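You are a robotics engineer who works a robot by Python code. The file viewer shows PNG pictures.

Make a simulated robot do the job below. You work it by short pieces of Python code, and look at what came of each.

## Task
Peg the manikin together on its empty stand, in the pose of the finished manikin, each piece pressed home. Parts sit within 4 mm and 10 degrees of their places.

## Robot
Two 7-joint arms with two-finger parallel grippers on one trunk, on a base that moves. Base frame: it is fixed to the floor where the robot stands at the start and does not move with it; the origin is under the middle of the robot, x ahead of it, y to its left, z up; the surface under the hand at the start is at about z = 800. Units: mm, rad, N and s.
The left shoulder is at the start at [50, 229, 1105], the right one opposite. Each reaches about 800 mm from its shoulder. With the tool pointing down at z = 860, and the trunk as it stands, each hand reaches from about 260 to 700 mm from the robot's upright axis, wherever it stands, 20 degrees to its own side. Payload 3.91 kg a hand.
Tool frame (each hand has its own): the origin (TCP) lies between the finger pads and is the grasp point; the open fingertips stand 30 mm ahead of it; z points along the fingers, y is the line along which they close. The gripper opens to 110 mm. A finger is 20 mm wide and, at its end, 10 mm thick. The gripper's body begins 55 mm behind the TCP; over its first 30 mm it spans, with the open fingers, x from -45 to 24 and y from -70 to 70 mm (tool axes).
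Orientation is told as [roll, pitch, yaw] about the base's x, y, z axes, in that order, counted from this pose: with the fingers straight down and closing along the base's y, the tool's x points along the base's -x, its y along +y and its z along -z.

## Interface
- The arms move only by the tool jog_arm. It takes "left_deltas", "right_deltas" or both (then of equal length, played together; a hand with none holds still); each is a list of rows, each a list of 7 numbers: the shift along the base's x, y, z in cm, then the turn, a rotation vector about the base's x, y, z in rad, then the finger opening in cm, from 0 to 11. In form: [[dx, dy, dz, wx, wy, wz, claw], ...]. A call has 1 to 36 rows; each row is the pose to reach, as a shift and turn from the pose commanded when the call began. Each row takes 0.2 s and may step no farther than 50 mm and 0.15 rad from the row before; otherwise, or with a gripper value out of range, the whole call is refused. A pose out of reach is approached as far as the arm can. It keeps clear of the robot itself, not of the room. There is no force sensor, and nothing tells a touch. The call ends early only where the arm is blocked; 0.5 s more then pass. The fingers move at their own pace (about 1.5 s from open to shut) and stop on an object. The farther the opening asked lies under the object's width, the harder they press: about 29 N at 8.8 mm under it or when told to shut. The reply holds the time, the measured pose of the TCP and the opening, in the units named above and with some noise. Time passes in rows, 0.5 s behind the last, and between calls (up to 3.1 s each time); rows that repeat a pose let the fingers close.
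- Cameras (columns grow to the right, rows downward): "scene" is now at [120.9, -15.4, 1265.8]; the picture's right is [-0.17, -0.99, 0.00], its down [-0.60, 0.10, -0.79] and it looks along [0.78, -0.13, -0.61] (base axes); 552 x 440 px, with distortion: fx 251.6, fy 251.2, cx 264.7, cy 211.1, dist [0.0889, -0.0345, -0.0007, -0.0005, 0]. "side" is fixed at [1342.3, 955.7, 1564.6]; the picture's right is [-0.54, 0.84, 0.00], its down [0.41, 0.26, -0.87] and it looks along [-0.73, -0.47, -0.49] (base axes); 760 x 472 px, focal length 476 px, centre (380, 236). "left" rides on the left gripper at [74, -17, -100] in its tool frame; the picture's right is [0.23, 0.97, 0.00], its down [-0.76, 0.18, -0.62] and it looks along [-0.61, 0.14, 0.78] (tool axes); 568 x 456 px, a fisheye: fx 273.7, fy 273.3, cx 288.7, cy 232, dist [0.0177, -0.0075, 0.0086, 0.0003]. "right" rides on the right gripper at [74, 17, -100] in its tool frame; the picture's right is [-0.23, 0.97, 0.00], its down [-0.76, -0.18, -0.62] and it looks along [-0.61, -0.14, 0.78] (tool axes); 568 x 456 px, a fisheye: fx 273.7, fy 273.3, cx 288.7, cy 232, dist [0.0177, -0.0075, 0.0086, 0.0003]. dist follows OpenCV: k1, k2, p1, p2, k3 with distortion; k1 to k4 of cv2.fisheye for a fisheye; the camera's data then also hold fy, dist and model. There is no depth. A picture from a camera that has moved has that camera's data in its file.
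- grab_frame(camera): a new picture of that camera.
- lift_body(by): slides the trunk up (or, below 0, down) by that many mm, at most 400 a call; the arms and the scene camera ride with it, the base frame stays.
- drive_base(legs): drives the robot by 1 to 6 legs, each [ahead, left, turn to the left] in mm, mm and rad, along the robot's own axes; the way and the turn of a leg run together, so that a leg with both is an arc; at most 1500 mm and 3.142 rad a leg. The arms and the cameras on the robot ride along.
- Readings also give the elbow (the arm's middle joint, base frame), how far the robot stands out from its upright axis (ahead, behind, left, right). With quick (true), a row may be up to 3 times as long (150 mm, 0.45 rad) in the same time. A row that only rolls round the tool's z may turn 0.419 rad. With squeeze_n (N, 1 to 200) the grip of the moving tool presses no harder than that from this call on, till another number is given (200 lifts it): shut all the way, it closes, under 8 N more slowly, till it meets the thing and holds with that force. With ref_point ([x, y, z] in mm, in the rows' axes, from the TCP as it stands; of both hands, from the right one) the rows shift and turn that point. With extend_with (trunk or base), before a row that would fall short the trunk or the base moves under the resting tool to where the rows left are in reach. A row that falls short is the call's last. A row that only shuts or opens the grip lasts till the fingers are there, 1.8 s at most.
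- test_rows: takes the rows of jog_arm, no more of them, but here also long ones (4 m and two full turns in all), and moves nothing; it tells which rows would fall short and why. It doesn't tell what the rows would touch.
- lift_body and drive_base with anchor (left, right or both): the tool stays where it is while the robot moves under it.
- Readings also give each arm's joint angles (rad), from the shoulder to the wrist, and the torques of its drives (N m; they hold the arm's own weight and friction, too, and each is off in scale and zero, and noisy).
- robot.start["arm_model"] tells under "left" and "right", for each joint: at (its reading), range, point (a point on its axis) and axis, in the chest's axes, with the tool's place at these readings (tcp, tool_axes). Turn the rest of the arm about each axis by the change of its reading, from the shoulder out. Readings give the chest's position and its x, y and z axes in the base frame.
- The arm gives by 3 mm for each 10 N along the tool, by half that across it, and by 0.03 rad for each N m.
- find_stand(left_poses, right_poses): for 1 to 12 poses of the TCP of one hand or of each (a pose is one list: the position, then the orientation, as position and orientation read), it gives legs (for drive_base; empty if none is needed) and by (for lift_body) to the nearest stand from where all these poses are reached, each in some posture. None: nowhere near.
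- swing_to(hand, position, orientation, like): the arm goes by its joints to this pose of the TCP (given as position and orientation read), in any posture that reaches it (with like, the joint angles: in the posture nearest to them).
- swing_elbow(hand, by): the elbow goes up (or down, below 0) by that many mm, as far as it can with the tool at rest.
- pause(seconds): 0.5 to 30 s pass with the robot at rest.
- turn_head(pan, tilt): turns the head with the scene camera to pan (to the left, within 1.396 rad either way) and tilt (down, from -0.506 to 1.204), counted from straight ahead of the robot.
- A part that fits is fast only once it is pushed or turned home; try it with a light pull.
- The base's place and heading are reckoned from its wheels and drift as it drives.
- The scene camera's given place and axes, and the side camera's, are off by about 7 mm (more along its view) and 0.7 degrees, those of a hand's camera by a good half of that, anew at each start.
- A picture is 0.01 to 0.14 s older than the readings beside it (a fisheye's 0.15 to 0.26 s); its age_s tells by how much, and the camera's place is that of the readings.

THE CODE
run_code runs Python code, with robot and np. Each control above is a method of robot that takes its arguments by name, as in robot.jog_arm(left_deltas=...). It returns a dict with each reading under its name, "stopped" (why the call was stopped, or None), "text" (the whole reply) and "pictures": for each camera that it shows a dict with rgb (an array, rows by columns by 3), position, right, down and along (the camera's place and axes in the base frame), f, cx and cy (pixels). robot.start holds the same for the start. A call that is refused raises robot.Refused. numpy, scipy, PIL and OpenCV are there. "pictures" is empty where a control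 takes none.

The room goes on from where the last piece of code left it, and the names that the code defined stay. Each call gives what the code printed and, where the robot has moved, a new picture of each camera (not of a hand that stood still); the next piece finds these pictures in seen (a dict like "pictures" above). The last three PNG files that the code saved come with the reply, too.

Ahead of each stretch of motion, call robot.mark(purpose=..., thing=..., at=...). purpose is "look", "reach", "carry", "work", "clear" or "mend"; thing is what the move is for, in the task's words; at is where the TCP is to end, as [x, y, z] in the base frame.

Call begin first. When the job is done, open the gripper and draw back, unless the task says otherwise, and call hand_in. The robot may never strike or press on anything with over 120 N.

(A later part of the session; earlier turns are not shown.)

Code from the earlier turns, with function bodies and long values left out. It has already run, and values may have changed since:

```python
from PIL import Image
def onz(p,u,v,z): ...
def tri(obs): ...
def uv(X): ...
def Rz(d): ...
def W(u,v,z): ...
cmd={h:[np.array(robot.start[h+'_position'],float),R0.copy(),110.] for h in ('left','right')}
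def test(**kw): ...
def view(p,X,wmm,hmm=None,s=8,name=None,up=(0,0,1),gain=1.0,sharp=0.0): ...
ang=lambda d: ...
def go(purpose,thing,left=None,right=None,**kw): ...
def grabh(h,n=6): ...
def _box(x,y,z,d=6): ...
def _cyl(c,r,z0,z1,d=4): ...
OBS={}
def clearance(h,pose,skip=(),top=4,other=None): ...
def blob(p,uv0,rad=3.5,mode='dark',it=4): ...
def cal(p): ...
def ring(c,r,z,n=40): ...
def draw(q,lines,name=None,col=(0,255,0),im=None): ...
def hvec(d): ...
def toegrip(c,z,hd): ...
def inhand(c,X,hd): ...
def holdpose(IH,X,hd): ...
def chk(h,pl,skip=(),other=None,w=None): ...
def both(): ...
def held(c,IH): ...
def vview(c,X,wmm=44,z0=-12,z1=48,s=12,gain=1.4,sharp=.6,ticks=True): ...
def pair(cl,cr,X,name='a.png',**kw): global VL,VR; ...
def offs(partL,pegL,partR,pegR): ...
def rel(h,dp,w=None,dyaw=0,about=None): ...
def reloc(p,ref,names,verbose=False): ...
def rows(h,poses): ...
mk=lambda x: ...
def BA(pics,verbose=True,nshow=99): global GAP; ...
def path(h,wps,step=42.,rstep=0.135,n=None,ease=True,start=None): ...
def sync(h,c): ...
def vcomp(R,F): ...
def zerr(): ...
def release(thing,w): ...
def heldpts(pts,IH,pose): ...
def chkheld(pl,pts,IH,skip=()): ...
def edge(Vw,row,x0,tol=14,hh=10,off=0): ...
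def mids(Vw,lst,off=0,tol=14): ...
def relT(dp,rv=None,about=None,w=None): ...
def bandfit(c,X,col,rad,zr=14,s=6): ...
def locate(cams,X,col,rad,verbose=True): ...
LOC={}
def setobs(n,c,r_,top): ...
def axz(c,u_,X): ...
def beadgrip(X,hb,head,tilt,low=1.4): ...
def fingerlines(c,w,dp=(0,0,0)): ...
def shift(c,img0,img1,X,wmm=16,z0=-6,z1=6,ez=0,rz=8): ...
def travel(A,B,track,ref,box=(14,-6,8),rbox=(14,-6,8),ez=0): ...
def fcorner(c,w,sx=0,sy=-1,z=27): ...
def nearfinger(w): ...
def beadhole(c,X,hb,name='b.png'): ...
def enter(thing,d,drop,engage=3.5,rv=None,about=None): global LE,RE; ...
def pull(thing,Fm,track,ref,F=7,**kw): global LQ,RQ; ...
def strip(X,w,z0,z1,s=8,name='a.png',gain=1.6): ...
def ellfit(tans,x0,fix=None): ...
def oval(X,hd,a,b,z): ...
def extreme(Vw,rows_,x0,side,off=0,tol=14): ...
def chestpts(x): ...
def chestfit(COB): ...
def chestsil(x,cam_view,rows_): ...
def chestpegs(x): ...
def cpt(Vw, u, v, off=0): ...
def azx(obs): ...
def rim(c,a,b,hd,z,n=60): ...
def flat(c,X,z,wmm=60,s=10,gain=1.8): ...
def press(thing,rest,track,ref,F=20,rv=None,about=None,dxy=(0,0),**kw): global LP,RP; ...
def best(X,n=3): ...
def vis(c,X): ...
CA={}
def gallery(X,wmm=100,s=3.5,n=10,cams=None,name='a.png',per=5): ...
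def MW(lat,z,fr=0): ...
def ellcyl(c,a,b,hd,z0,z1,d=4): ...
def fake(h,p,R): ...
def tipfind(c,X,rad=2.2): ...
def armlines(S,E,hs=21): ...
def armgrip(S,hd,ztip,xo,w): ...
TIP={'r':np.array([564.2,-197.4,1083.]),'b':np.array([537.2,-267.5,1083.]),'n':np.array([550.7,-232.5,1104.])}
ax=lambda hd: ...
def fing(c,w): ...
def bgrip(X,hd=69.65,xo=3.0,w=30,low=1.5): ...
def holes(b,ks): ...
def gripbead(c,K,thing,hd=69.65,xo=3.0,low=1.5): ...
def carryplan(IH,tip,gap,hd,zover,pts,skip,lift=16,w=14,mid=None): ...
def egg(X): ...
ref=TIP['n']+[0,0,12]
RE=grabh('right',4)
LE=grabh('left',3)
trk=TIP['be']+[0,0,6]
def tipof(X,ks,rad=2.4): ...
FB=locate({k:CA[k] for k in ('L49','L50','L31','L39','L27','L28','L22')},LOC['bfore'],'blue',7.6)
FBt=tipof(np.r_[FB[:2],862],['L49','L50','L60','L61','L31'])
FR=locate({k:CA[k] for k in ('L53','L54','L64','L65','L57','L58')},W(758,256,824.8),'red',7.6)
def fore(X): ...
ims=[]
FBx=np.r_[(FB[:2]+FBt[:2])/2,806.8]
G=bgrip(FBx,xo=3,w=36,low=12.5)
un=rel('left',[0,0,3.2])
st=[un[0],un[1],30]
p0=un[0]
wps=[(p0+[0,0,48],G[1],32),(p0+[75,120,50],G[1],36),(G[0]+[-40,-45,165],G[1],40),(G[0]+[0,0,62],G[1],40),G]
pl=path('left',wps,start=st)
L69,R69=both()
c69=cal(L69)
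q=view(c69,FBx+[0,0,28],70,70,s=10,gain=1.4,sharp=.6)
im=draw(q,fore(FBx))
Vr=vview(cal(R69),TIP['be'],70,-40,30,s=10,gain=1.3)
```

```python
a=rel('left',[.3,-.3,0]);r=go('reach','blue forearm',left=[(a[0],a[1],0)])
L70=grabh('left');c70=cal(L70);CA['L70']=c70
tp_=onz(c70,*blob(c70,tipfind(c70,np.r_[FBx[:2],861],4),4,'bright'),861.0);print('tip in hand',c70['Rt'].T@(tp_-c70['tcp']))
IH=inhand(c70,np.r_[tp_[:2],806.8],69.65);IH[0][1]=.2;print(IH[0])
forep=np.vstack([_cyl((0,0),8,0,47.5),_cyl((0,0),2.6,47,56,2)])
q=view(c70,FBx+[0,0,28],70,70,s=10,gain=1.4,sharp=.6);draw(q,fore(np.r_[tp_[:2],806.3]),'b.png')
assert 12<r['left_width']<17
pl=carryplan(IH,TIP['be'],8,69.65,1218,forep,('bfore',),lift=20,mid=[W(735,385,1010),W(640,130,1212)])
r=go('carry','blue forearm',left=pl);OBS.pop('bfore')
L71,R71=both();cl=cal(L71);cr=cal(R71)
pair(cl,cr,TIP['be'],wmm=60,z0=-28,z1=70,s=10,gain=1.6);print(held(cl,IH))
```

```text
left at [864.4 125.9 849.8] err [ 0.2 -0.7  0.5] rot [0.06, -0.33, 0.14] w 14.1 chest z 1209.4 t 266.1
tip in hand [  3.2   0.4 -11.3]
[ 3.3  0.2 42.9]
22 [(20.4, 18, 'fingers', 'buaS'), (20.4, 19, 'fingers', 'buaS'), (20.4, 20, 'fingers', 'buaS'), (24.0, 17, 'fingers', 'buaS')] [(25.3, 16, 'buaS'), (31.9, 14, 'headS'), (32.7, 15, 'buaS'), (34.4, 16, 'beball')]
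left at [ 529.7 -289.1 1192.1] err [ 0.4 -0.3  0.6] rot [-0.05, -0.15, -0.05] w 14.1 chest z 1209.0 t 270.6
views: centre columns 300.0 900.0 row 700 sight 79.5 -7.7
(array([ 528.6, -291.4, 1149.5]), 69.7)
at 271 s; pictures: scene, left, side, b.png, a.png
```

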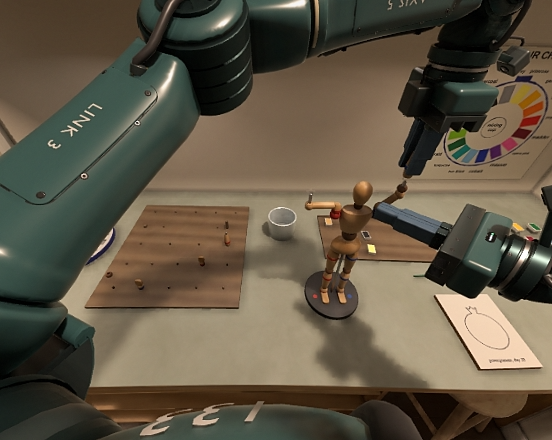

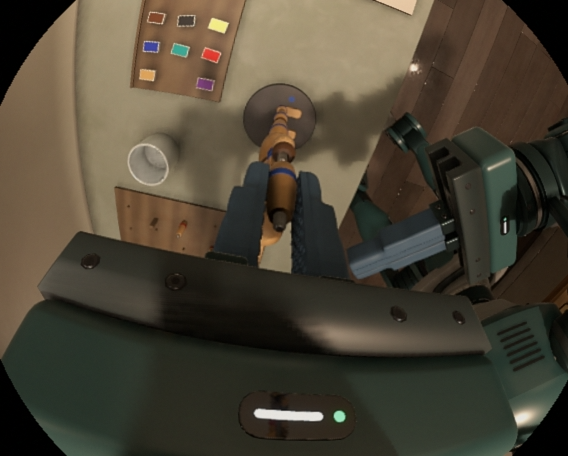

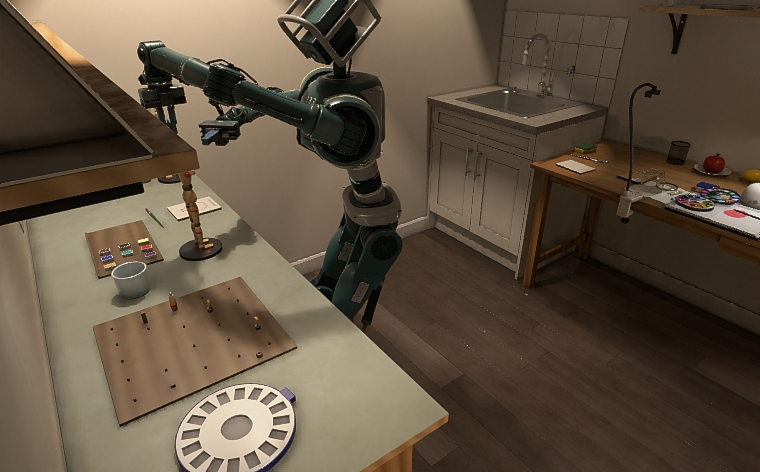

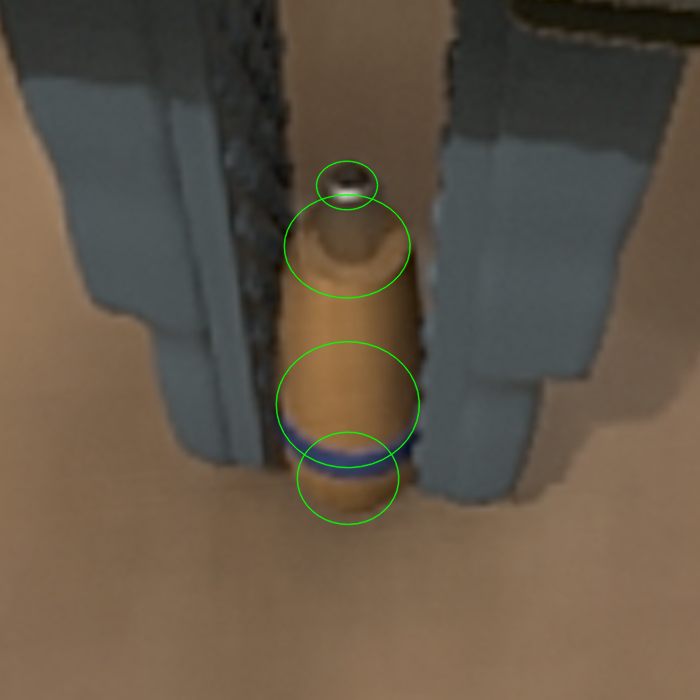

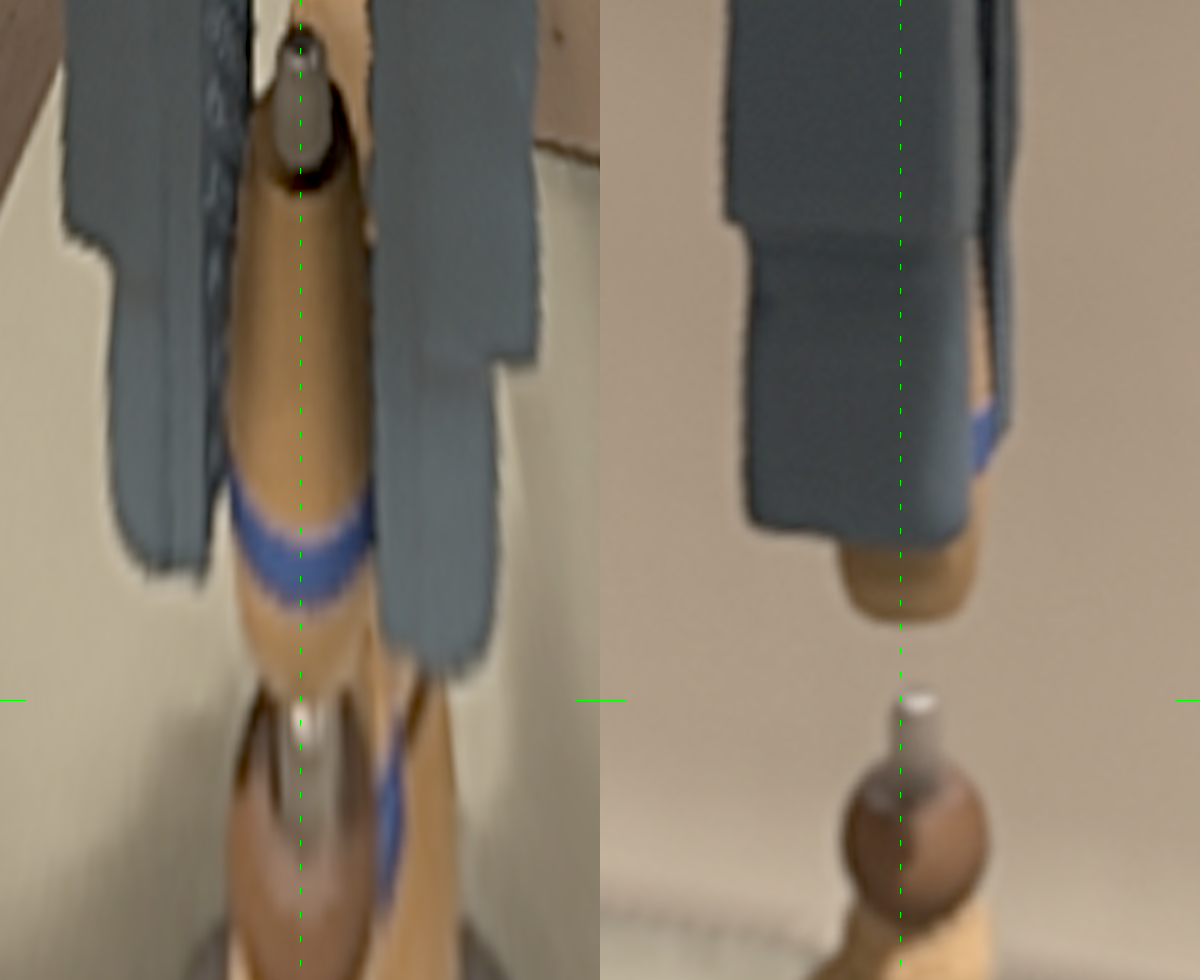

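```python
mR=mids(VR,[(560,839,978),(585,843,972),(735,891,943),(840,841,990)],off=600,tol=10);mL=mids(VL,[(60,275,328),(500,231,373),(620,241,366),(770,280,337),(850,226,376)],tol=10)
d=offs(303,307.5,908,918);print(d)
def near(thing,d,drop):
    global cl,cr,LN,RN
    a=rel('left',-d+[0,0,-drop])
    go('work',thing,left=[rel('left',-d+[0,0,-drop*.5]),a,a,a]);LN,RN=both();cl=cal(LN);cr=cal(RN)
near('blue forearm',d,7.2)
pair(cl,cr,TIP['be'],wmm=50,z0=-28,z1=35,s=12,gain=1.6);print(held(cl,IH))
```

```text
row 560: 837.9 976.6 mid 907.3 width 13.9
row 585: 843.4 971.0 mid 907.2 width 12.8
row 735: 889.1 939.0 mid 914.1 width 5.0
row 840: 841.2 989.0 mid 915.1 width 14.8
row 60: 275.1 325.7 mid 300.4 width 5.1
row 500: 229.7 375.3 mid 302.5 width 14.6
row 620: 239.6 375.5 mid 307.5 width 13.6
row 770: 279.8 338.5 mid 309.2 width 5.9
row 850: 224.7 376.1 mid 300.4 width 15.1
[-0.3  1.   0. ]
left at [ 529.7 -289.4 1184.9] err [0.1 0.5 0.6] rot [-0.05, -0.15, -0.05] w 14.1 chest z 1209.0 t 271.5
views: centre columns 300.0 900.0 row 420 sight 78.9 -7.7
(array([ 527.8, -292.2, 1141.6]), 69.6)
at 272 s; pictures: scene, left, side, a.png
```

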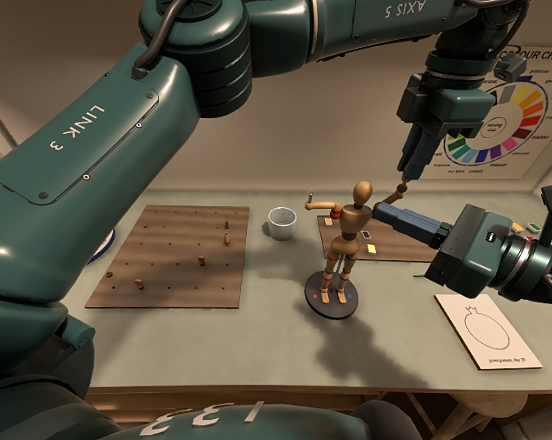

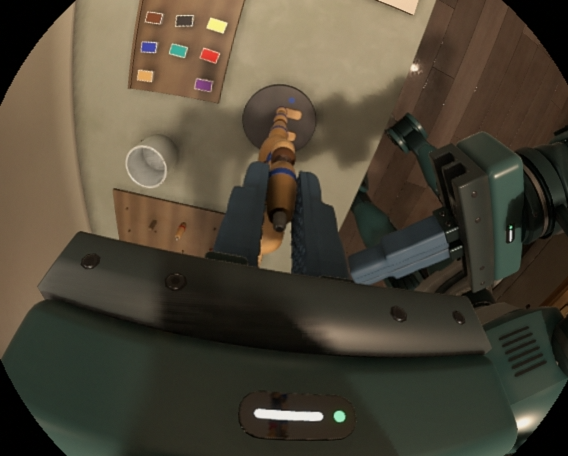

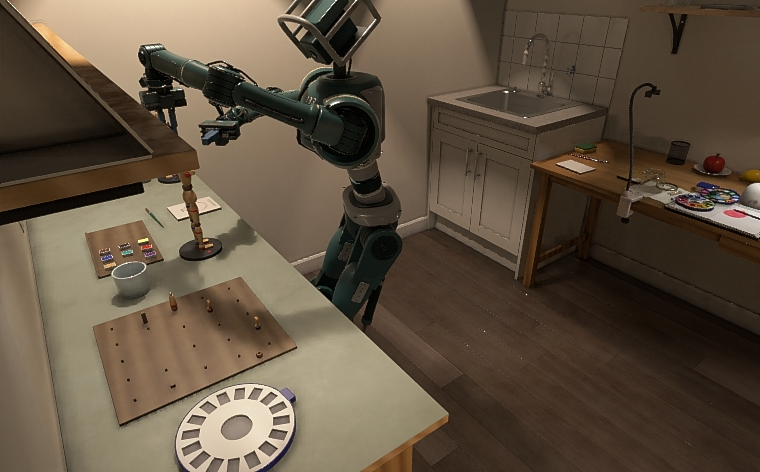

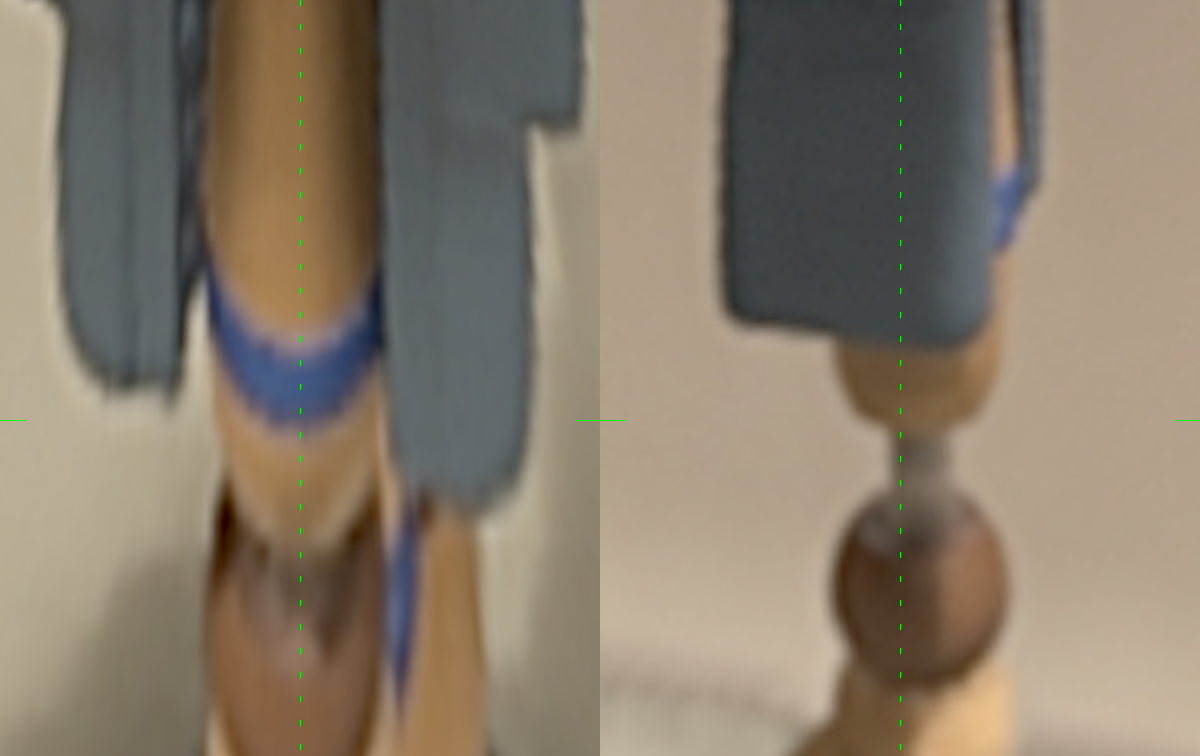

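```python
def start(thing,d,gap,engage=3.3):
    global RE,LE
    e0=zerr();pl=[rel('left',-d+[0,0,-z]) for z in (max(gap-.8,0),gap+engage-.4,gap+engage,gap+engage)]
    r=go('work',thing,left=pl);print(' entry lag',zerr()-e0,r['left_joint torques']);RE=grabh('right',4);LE=grabh('left',3)
d=offs(296,300.5,917.5,920.5);print(d)
start('blue forearm',d,1.8)
trk=TIP['be']+[0,0,12];ref=TIP['be']+[0,0,-22]
print(shift(cr,RN['rgb'],RE['rgb'],trk,34,-6,12,ez=-5),shift(cr,RN['rgb'],RE['rgb'],ref,26,-14,6,rz=4))
pair(cal(LE),cal(RE),TIP['be'],wmm=50,z0=-28,z1=35,s=12,gain=1.6)
```

```text
[-0.3  0.3  0. ]
left at [ 530.2 -289.  1179.8] err [0.3 1.2 0.6] rot [-0.05, -0.15, -0.05] w 14.1 chest z 1209.0 t 272.4
 entry lag [ 0.2  0.7 -0. ] [15.79, 3.07, 4.6, -2.69, -0.07, 0.03, -0.05]
(0.08, -4.33, 1.0) (-0.01, 0.18, 0.99)
views: centre columns 300.0 900.0 row 420 sight 80.3 -7.7
at 272 s; pictures: scene, left, side, a.png
```

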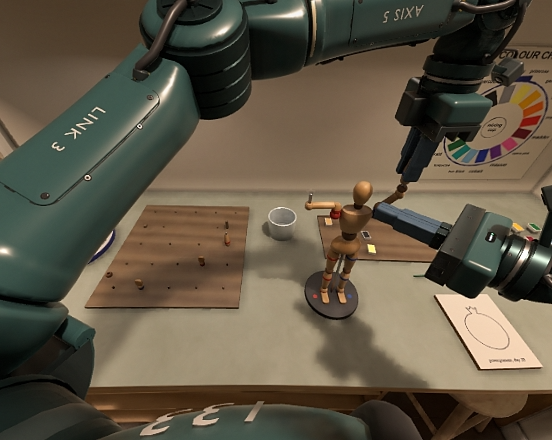

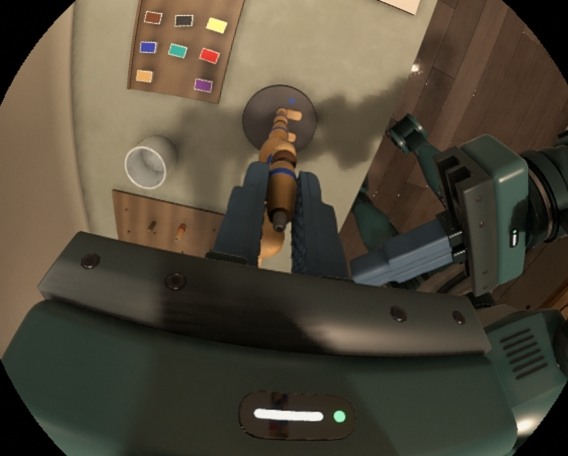

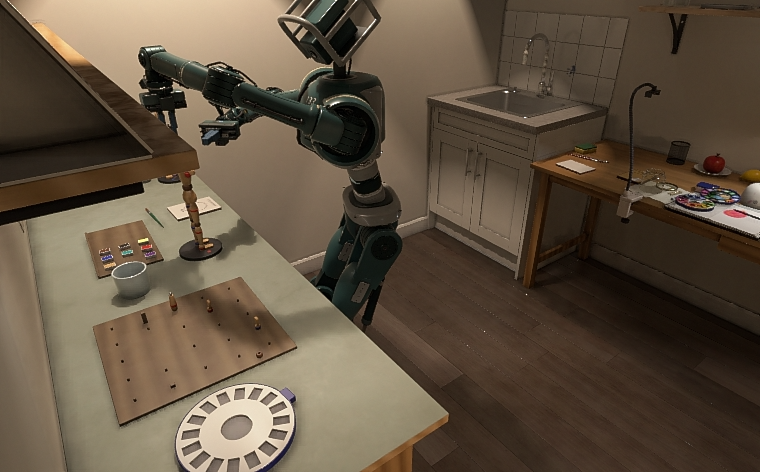

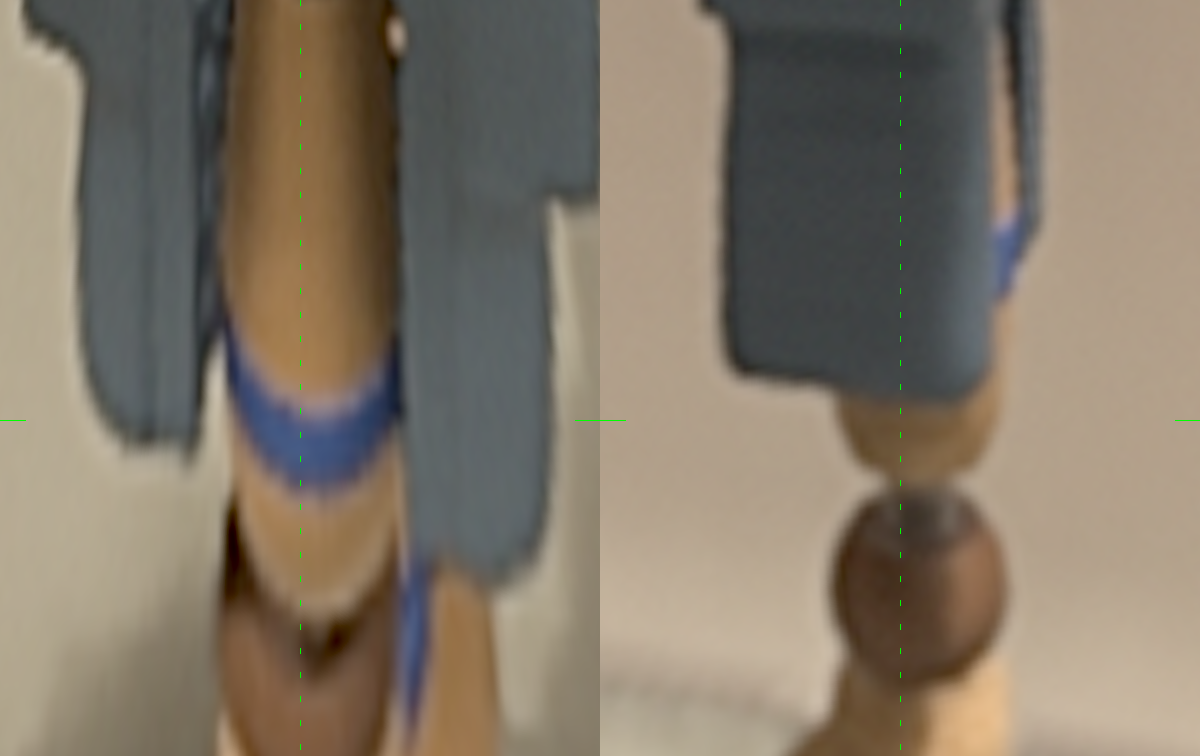

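```python
trk=TIP['be']+[0,0,8]
Fm,dz=press('blue forearm',5.5,trk,ref,F=19,box=(34,-6,12),rbox=(26,-14,6))
pair(cal(LP),cal(RP),TIP['be'],wmm=50,z0=-32,z1=35,s=12,gain=1.6)
```

```text
left at [ 529.8 -290.2 1175. ] err [-0.1 -0.   7. ] rot [-0.27, -0.07, 0.01] w 14.1 chest z 1209.0 t 273.3
  part (1.14, -6.85, 1.0) reference (1.08, -0.37, 0.99) -> moved up -6.48
 pressed: part -6.5 hand -4.8 of -5.5 force about 16 [10.1, 1.8, 1.76, -1.65, -0.24, 0.02, 0.15]
views: centre columns 300.0 900.0 row 420 sight 79.8 -7.7
at 273 s; pictures: scene, left, side, a.png
```

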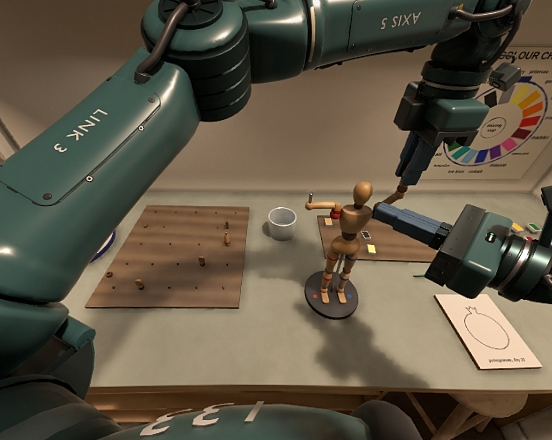

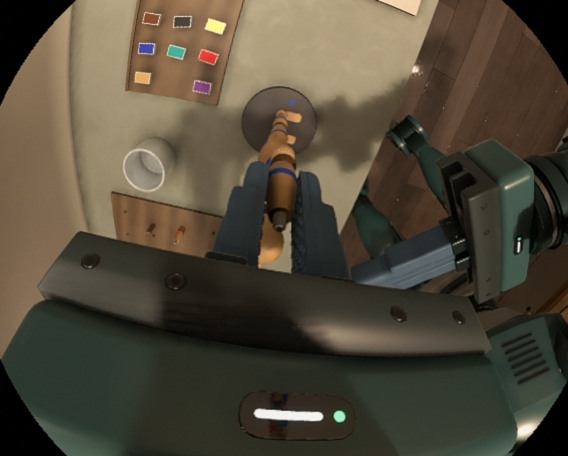

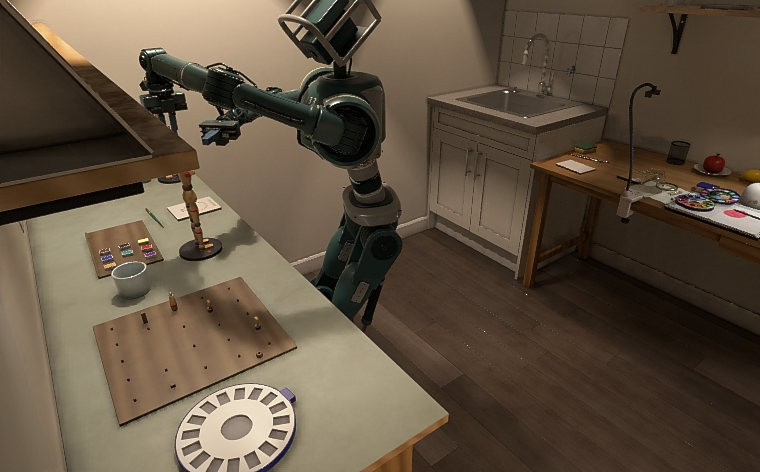

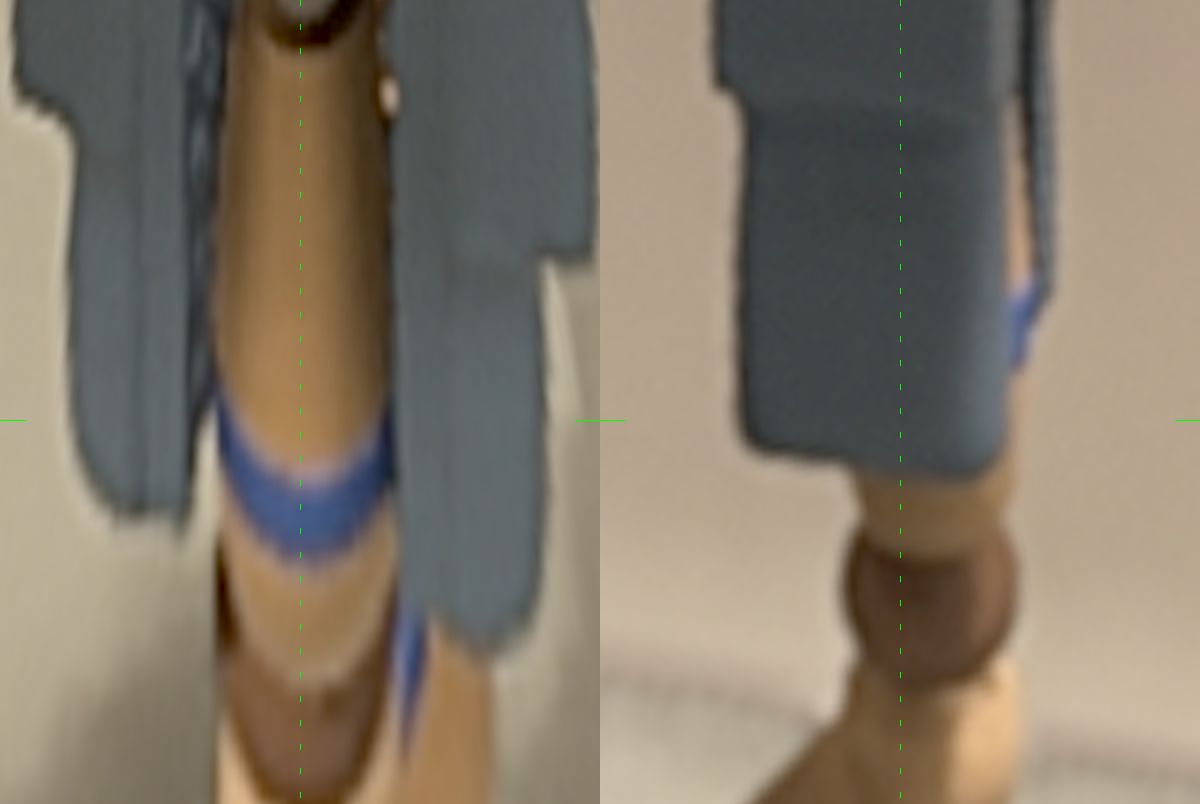

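```python
trk=TIP['be']+[0,0,2]
up=pull('blue forearm',19,trk,ref,F=8,box=(34,-6,12),rbox=(26,-14,6))
strip(TIP['be'],46,-32,30,s=8)
```

```text
left at [ 530.3 -290.  1175.3] err [ 0.4  0.2 -0.8] rot [-0.01, -0.05, 0.01] w 14.1 chest z 1209.9 t 274.2
 pull: hand rose 0.3 [18.49, 3.65, 5.88, -3.93, -0.31, -0.31, 0.13]
  part (-0.47, 0.7, 1.0) reference (-0.46, 0.45, 1.0) -> moved up 0.25
at 274 s; pictures: scene, side, a.png
```

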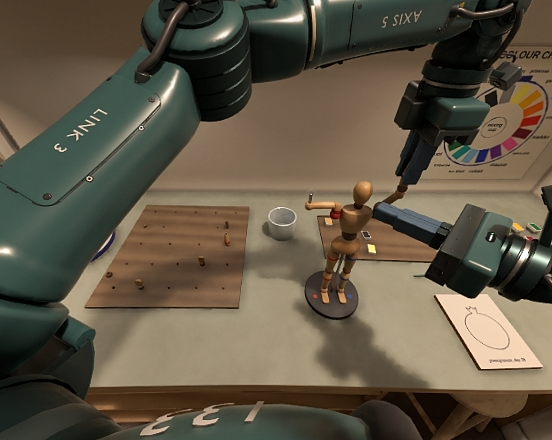

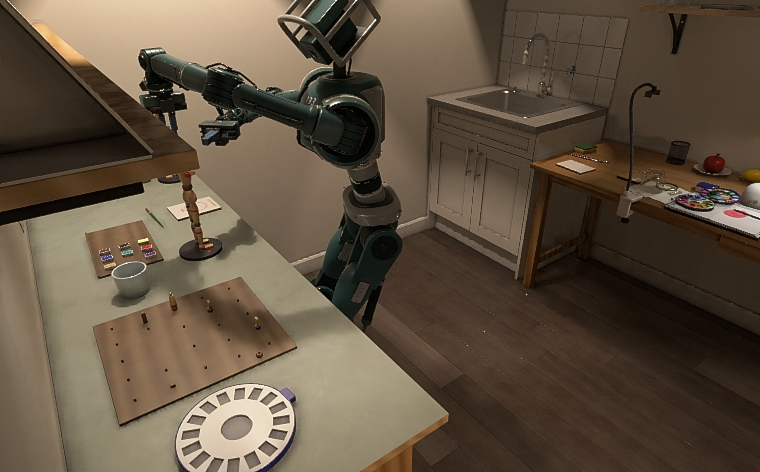

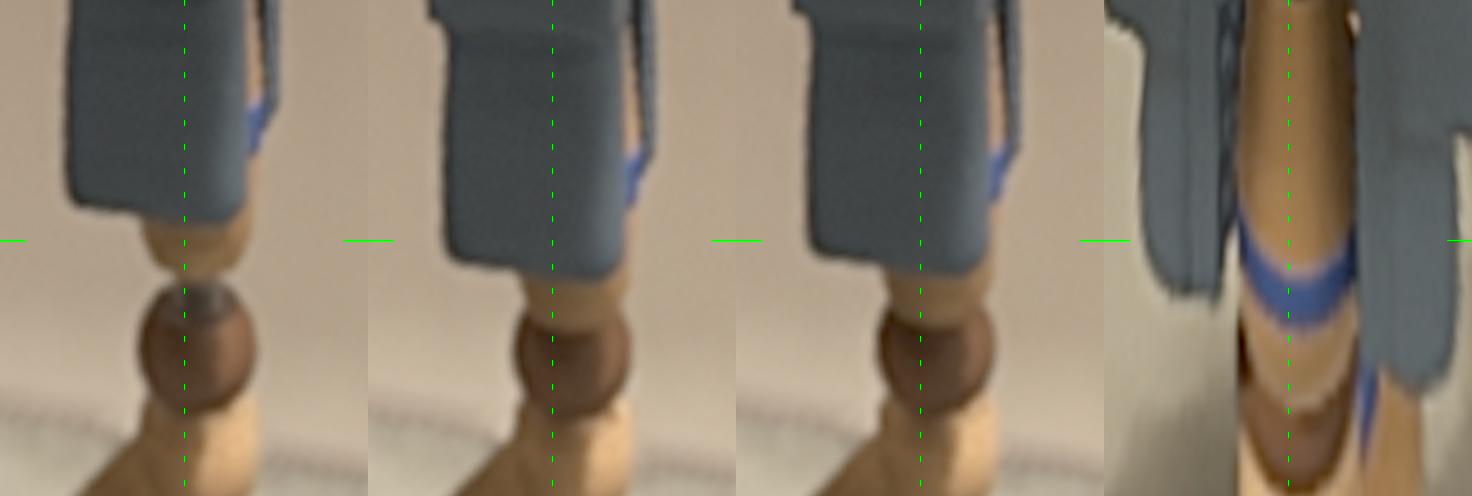

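```python
print(gallery(np.r_[LOC['bhand'][:2],825.],wmm=46,s=7.5,n=10));print(gallery(W(685,318,825),wmm=46,s=7.5,n=10,name='b.png'))
```

```text
['L41', 'L15', 'L14', 'L6', 'L5', 'L61', 'L70', 'L69', 'L60', 'L50']
['L6', 'L28', 'L5', 'L27', 'L70', 'L69', 'L65', 'L58', 'L64', 'L57']
at 274 s; pictures: a.png, b.png
```

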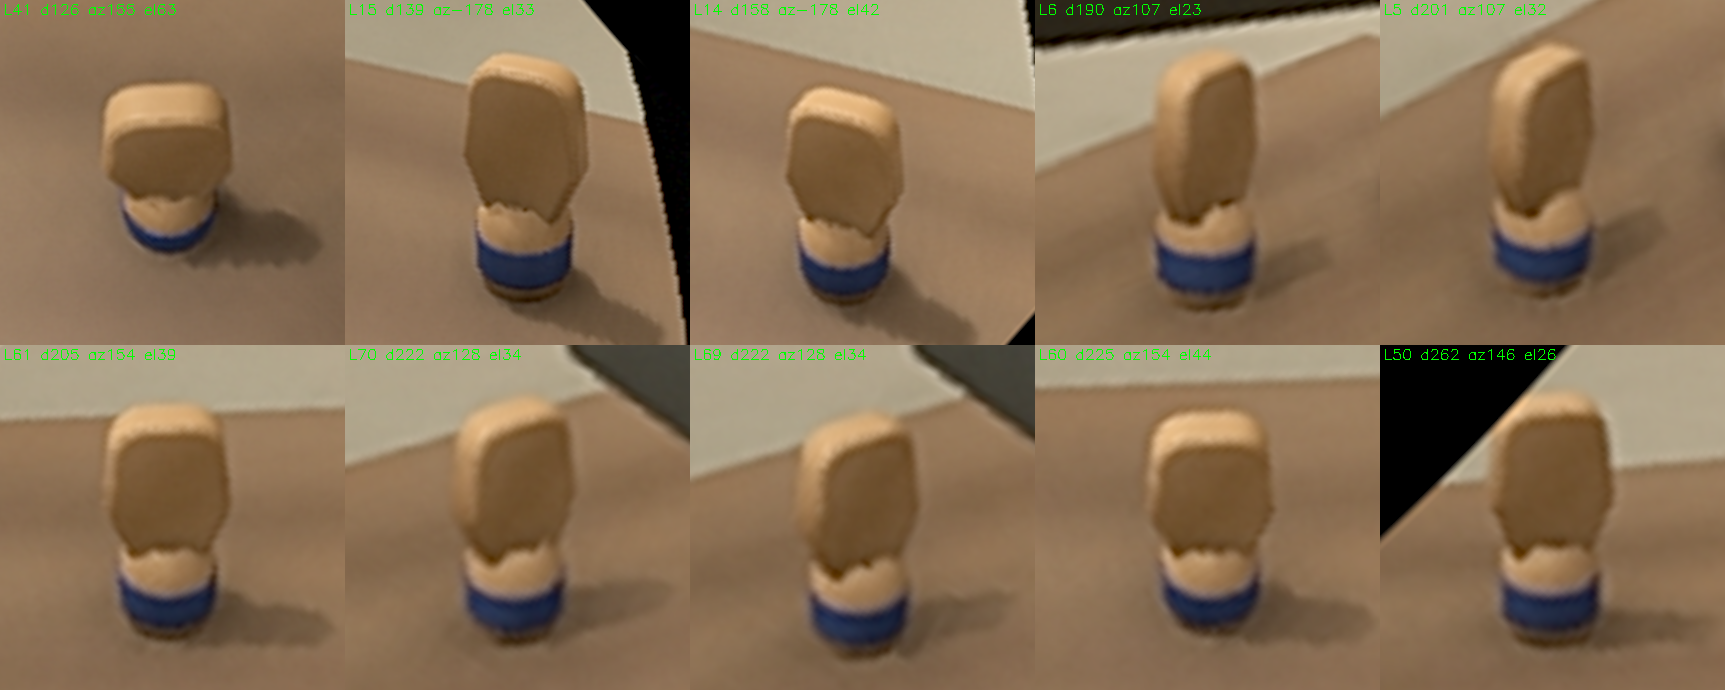

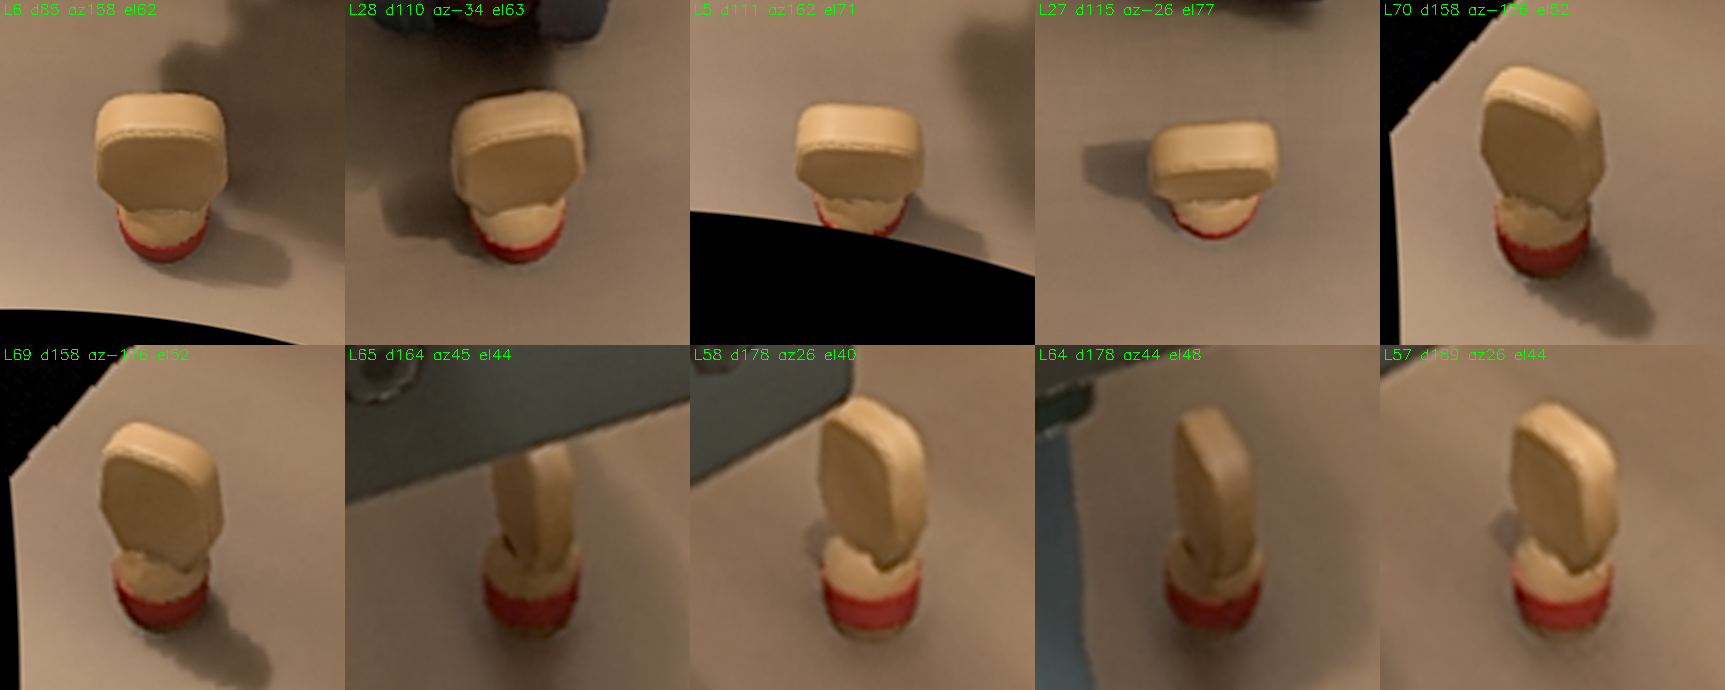

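```python
HBl=locate({k:CA[k] for k in ('L15','L14','L6','L5','L61','L70','L69','L60')},LOC['bhand'],'blue',6.4)
HRd=locate({k:CA[k] for k in ('L70','L69','L65','L58','L64','L57','L54','L53')},W(685,318,812.9),'red',6.4)
OBS['bforeS']=forep+np.r_[TIP['be'][:2],1132.2]
HBx=np.r_[HBl[:2],806.8]
G=bgrip(HBx,hd=66.5,xo=0,w=30,low=17.5)
p0,R0_,_=cmd['left'];st=[p0,R0_,34]
wps=[(p0+[0,0,56],R0_,34),(p0+[50,125,52],G[1],34),(G[0]+[-25,-75,175],G[1],34),(G[0]+[0,0,45],G[1],32),G]
pl=path('left',wps,start=st)
print(len(pl),chk('left',pl[1:],skip=('bhand',),other=cmd['right']),clearance('left',G));print(test(left=pl))
```

```text
[615.7 454.8 812.6] [('L15', -178.4, np.float64(12.7)), ('L14', -178.2, np.float64(12.2)), ('L6', 107.3, np.float64(12.5)), ('L5', 107.0, np.float64(12.7)), ('L61', 153.9, np.float64(12.5)), ('L70', 127.7, np.float64(12.5)), ('L69', 127.7, np.float64(12.3)), ('L60', 154.5, np.float64(12.3))] [-0.7 -0.1  2.6  0.9 -0.3 -0.1  0.5 -0.5  0.4 -0.1 -0.  -0.1  0.   0.5
 -0.4 -0. ]
[685.9 316.9 813.2] [('L70', -175.6, np.float64(13.0)), ('L69', -175.6, np.float64(13.0)), ('L65', 44.5, np.float64(13.0)), ('L58', 25.0, np.float64(13.3)), ('L64', 43.5, np.float64(13.2)), ('L57', 25.0, np.float64(13.3)), ('L54', 127.9, np.float64(13.3)), ('L53', 127.1, np.float64(13.5))] [ 0.1 -0.1  0.2  0.4 -0.5 -0.   0.2 -0.   0.4  0.1  0.1  0.1 -0.2 -0.1
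  0.1 -0.2]
23 [(19.3, 0, 'fingers', 'bforeS'), (21.8, 1, 'fingers', 'bforeS'), (53.4, 2, 'fingers', 'bforeS'), (58.0, 21, 'fingers', 'pin')] [(6.2, 'fingers', 'bhand'), (18.3, 'fingers', 'board level'), (58.0, 'fingers', 'pin'), (66.3, 'body', 'bhand')]
every row is in reach
at 274 s; pictures: scene, side
```

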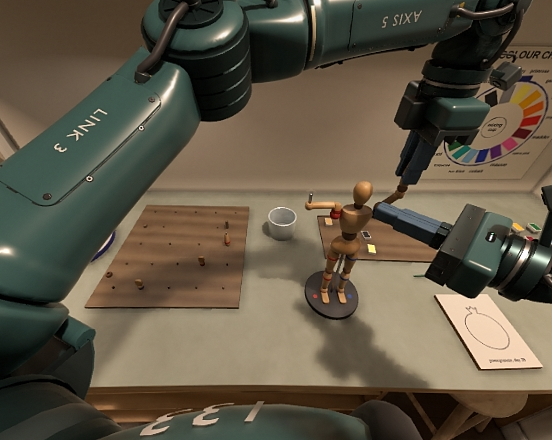

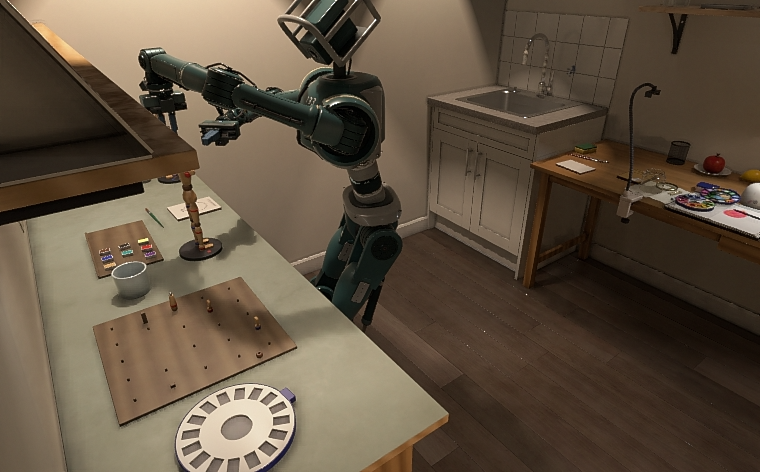

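```python
release('blue forearm',34)
L72,R72=both()
r=go('reach','blue hand',left=pl+[G])
L73,R73=both();c73=cal(L73);CA['L73']=c73
def handl(X,hd):
    e=hvec(hd);n=hvec(hd+90);o=[ring(X,6.4,X[2]+z) for z in (3,8)]
    for s_ in (1,-1): o.append(np.array([X+e*a+n*3.3*s_+[0,0,z] for a,z in ((-5,13),(-8,20),(-7.5,33),(-5,35.5),(5,35.5),(7.5,33),(8,20),(5,13))]))
    return o
q=view(c73,HBx+[0,0,20],60,60,s=12,gain=1.4,sharp=.6);im=draw(q,handl(HBx,66.5))
Vr=vview(cal(R73),TIP['be'],60,-30,60,s=8,gain=1.3);Image.fromarray(np.hstack([im,Vr['im']])).save('a.png');print(c73['Rt'].T@(HBx-c73['tcp']))
```

```text
left at [ 530.3 -291.4 1177.9] err [ 0.4 -1.2  1.8] rot [-0.01, -0.05, 0.01] w 34.3 chest z 1210.1 t 275.0
 hand sprang by 2.6
left at [739.  203.1 854.2] err [ 1.2 -0.8 -0.1] rot [0.25, -0.29, -0.09] w 29.7 chest z 1210.2 t 280.1
[ 0.4  0.7 47.5]
at 280 s; pictures: scene, left, side, a.png
```

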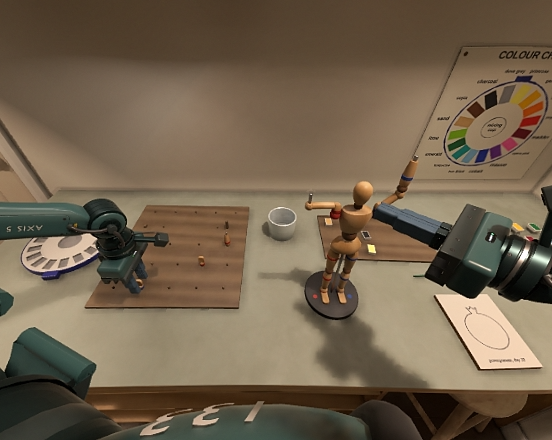

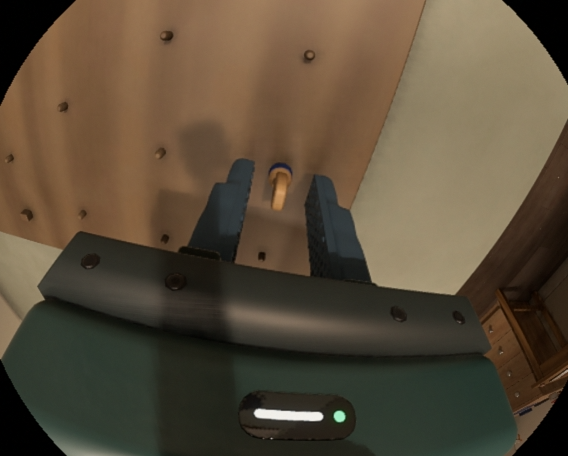

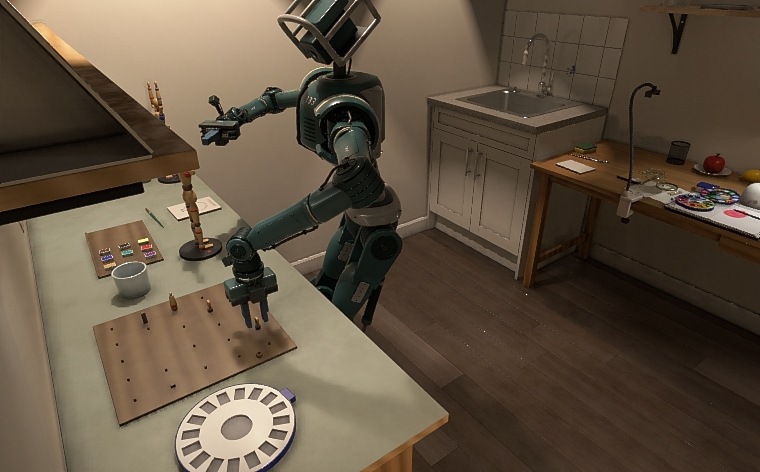

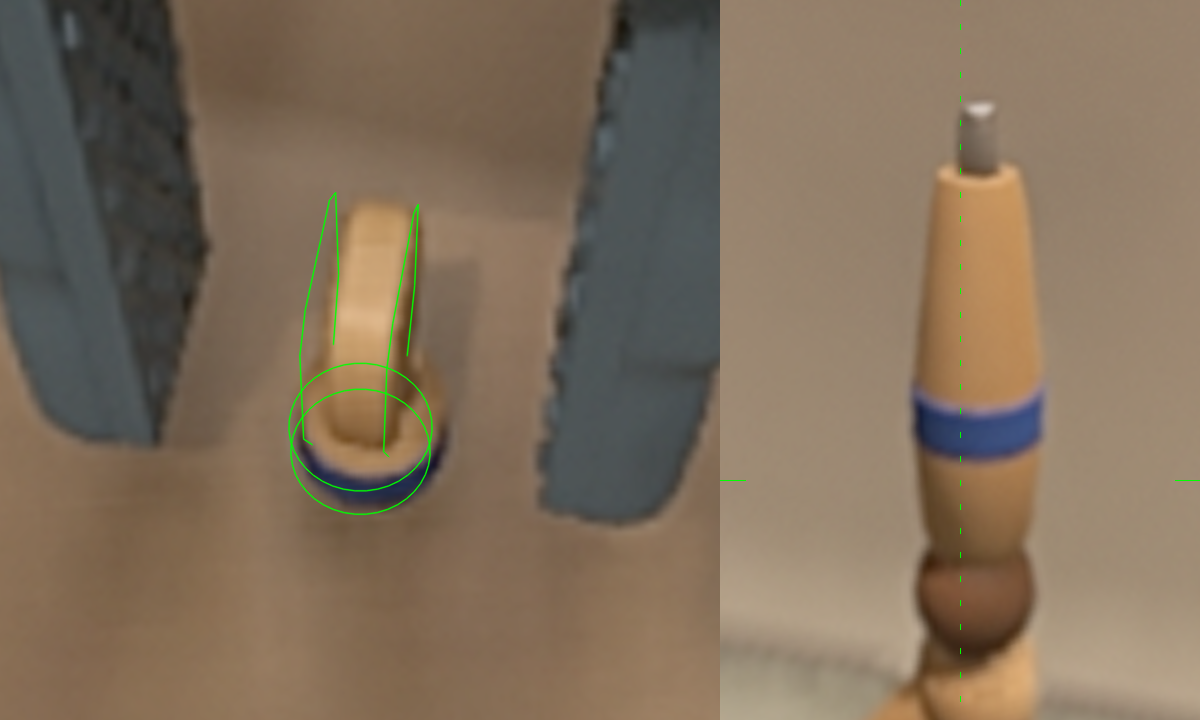

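```python
TIP['bw']=np.r_[TIP['be'][:2],1187.]
a=rel('left',[.3,-.1,0]);r=go('reach','blue hand',left=[(a[0],a[1],0)])
L74=grabh('left');c74=cal(L74);CA['L74']=c74
IH=(np.array([0.,0,47.5]),c74['Rt'].T@Rz(ang(-c74['Rt'][:,0])))
hb=held(c74,IH)[0]
q=view(c74,HBx+[0,0,20],60,60,s=12,gain=1.6,sharp=.6);draw(q,handl(hb,66.5),'b.png')
assert 4<r['left_width']<9
handp=np.vstack([_cyl((0,0),6.5,0,14,3),_box((-8,8),(-3.5,3.5),(13,36),3)])
pl=carryplan(IH,TIP['bw'],8,69.65,1268,handp,('bhand',),lift=20,w=6,mid=[W(612,400,1030),W(602,110,1255)])
r=go('carry','blue hand',left=pl);OBS.pop('bhand')
L75,R75=both();cl=cal(L75);cr=cal(R75)
pair(cl,cr,TIP['bw'],wmm=50,z0=-32,z1=45,s=12,gain=1.6);print(held(cl,IH),r['left_joint angles'])
```

```text
left at [739.2 203.1 854.3] err [ 1.1 -0.7  0. ] rot [-0.02, -0.18, 0.08] w 4.8 chest z 1210.2 t 280.9
23 [(24.3, 19, 'fingers', 'bforeS'), (24.3, 20, 'fingers', 'bforeS'), (24.3, 21, 'fingers', 'bforeS'), (27.8, 18, 'fingers', 'bforeS')] [(24.4, 17, 'bforeS'), (32.9, 16, 'bforeS'), (61.3, 15, 'bforeS'), (71.1, 17, 'buaS')]
left at [ 528.1 -293.  1242.6] err [ 0.  -1.2  0.1] rot [-0.16, -0.22, -0.27] w 4.8 chest z 1210.2 t 285.6
views: centre columns 300.0 900.0 row 540 sight 78.5 -7.6
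(array([ 528.5, -292.9, 1194.6]), 69.4) [2.056, -0.129, -1.695, 0.691, -1.126, 1.82, -0.288]
at 286 s; pictures: scene, left, side, b.png, a.png
```

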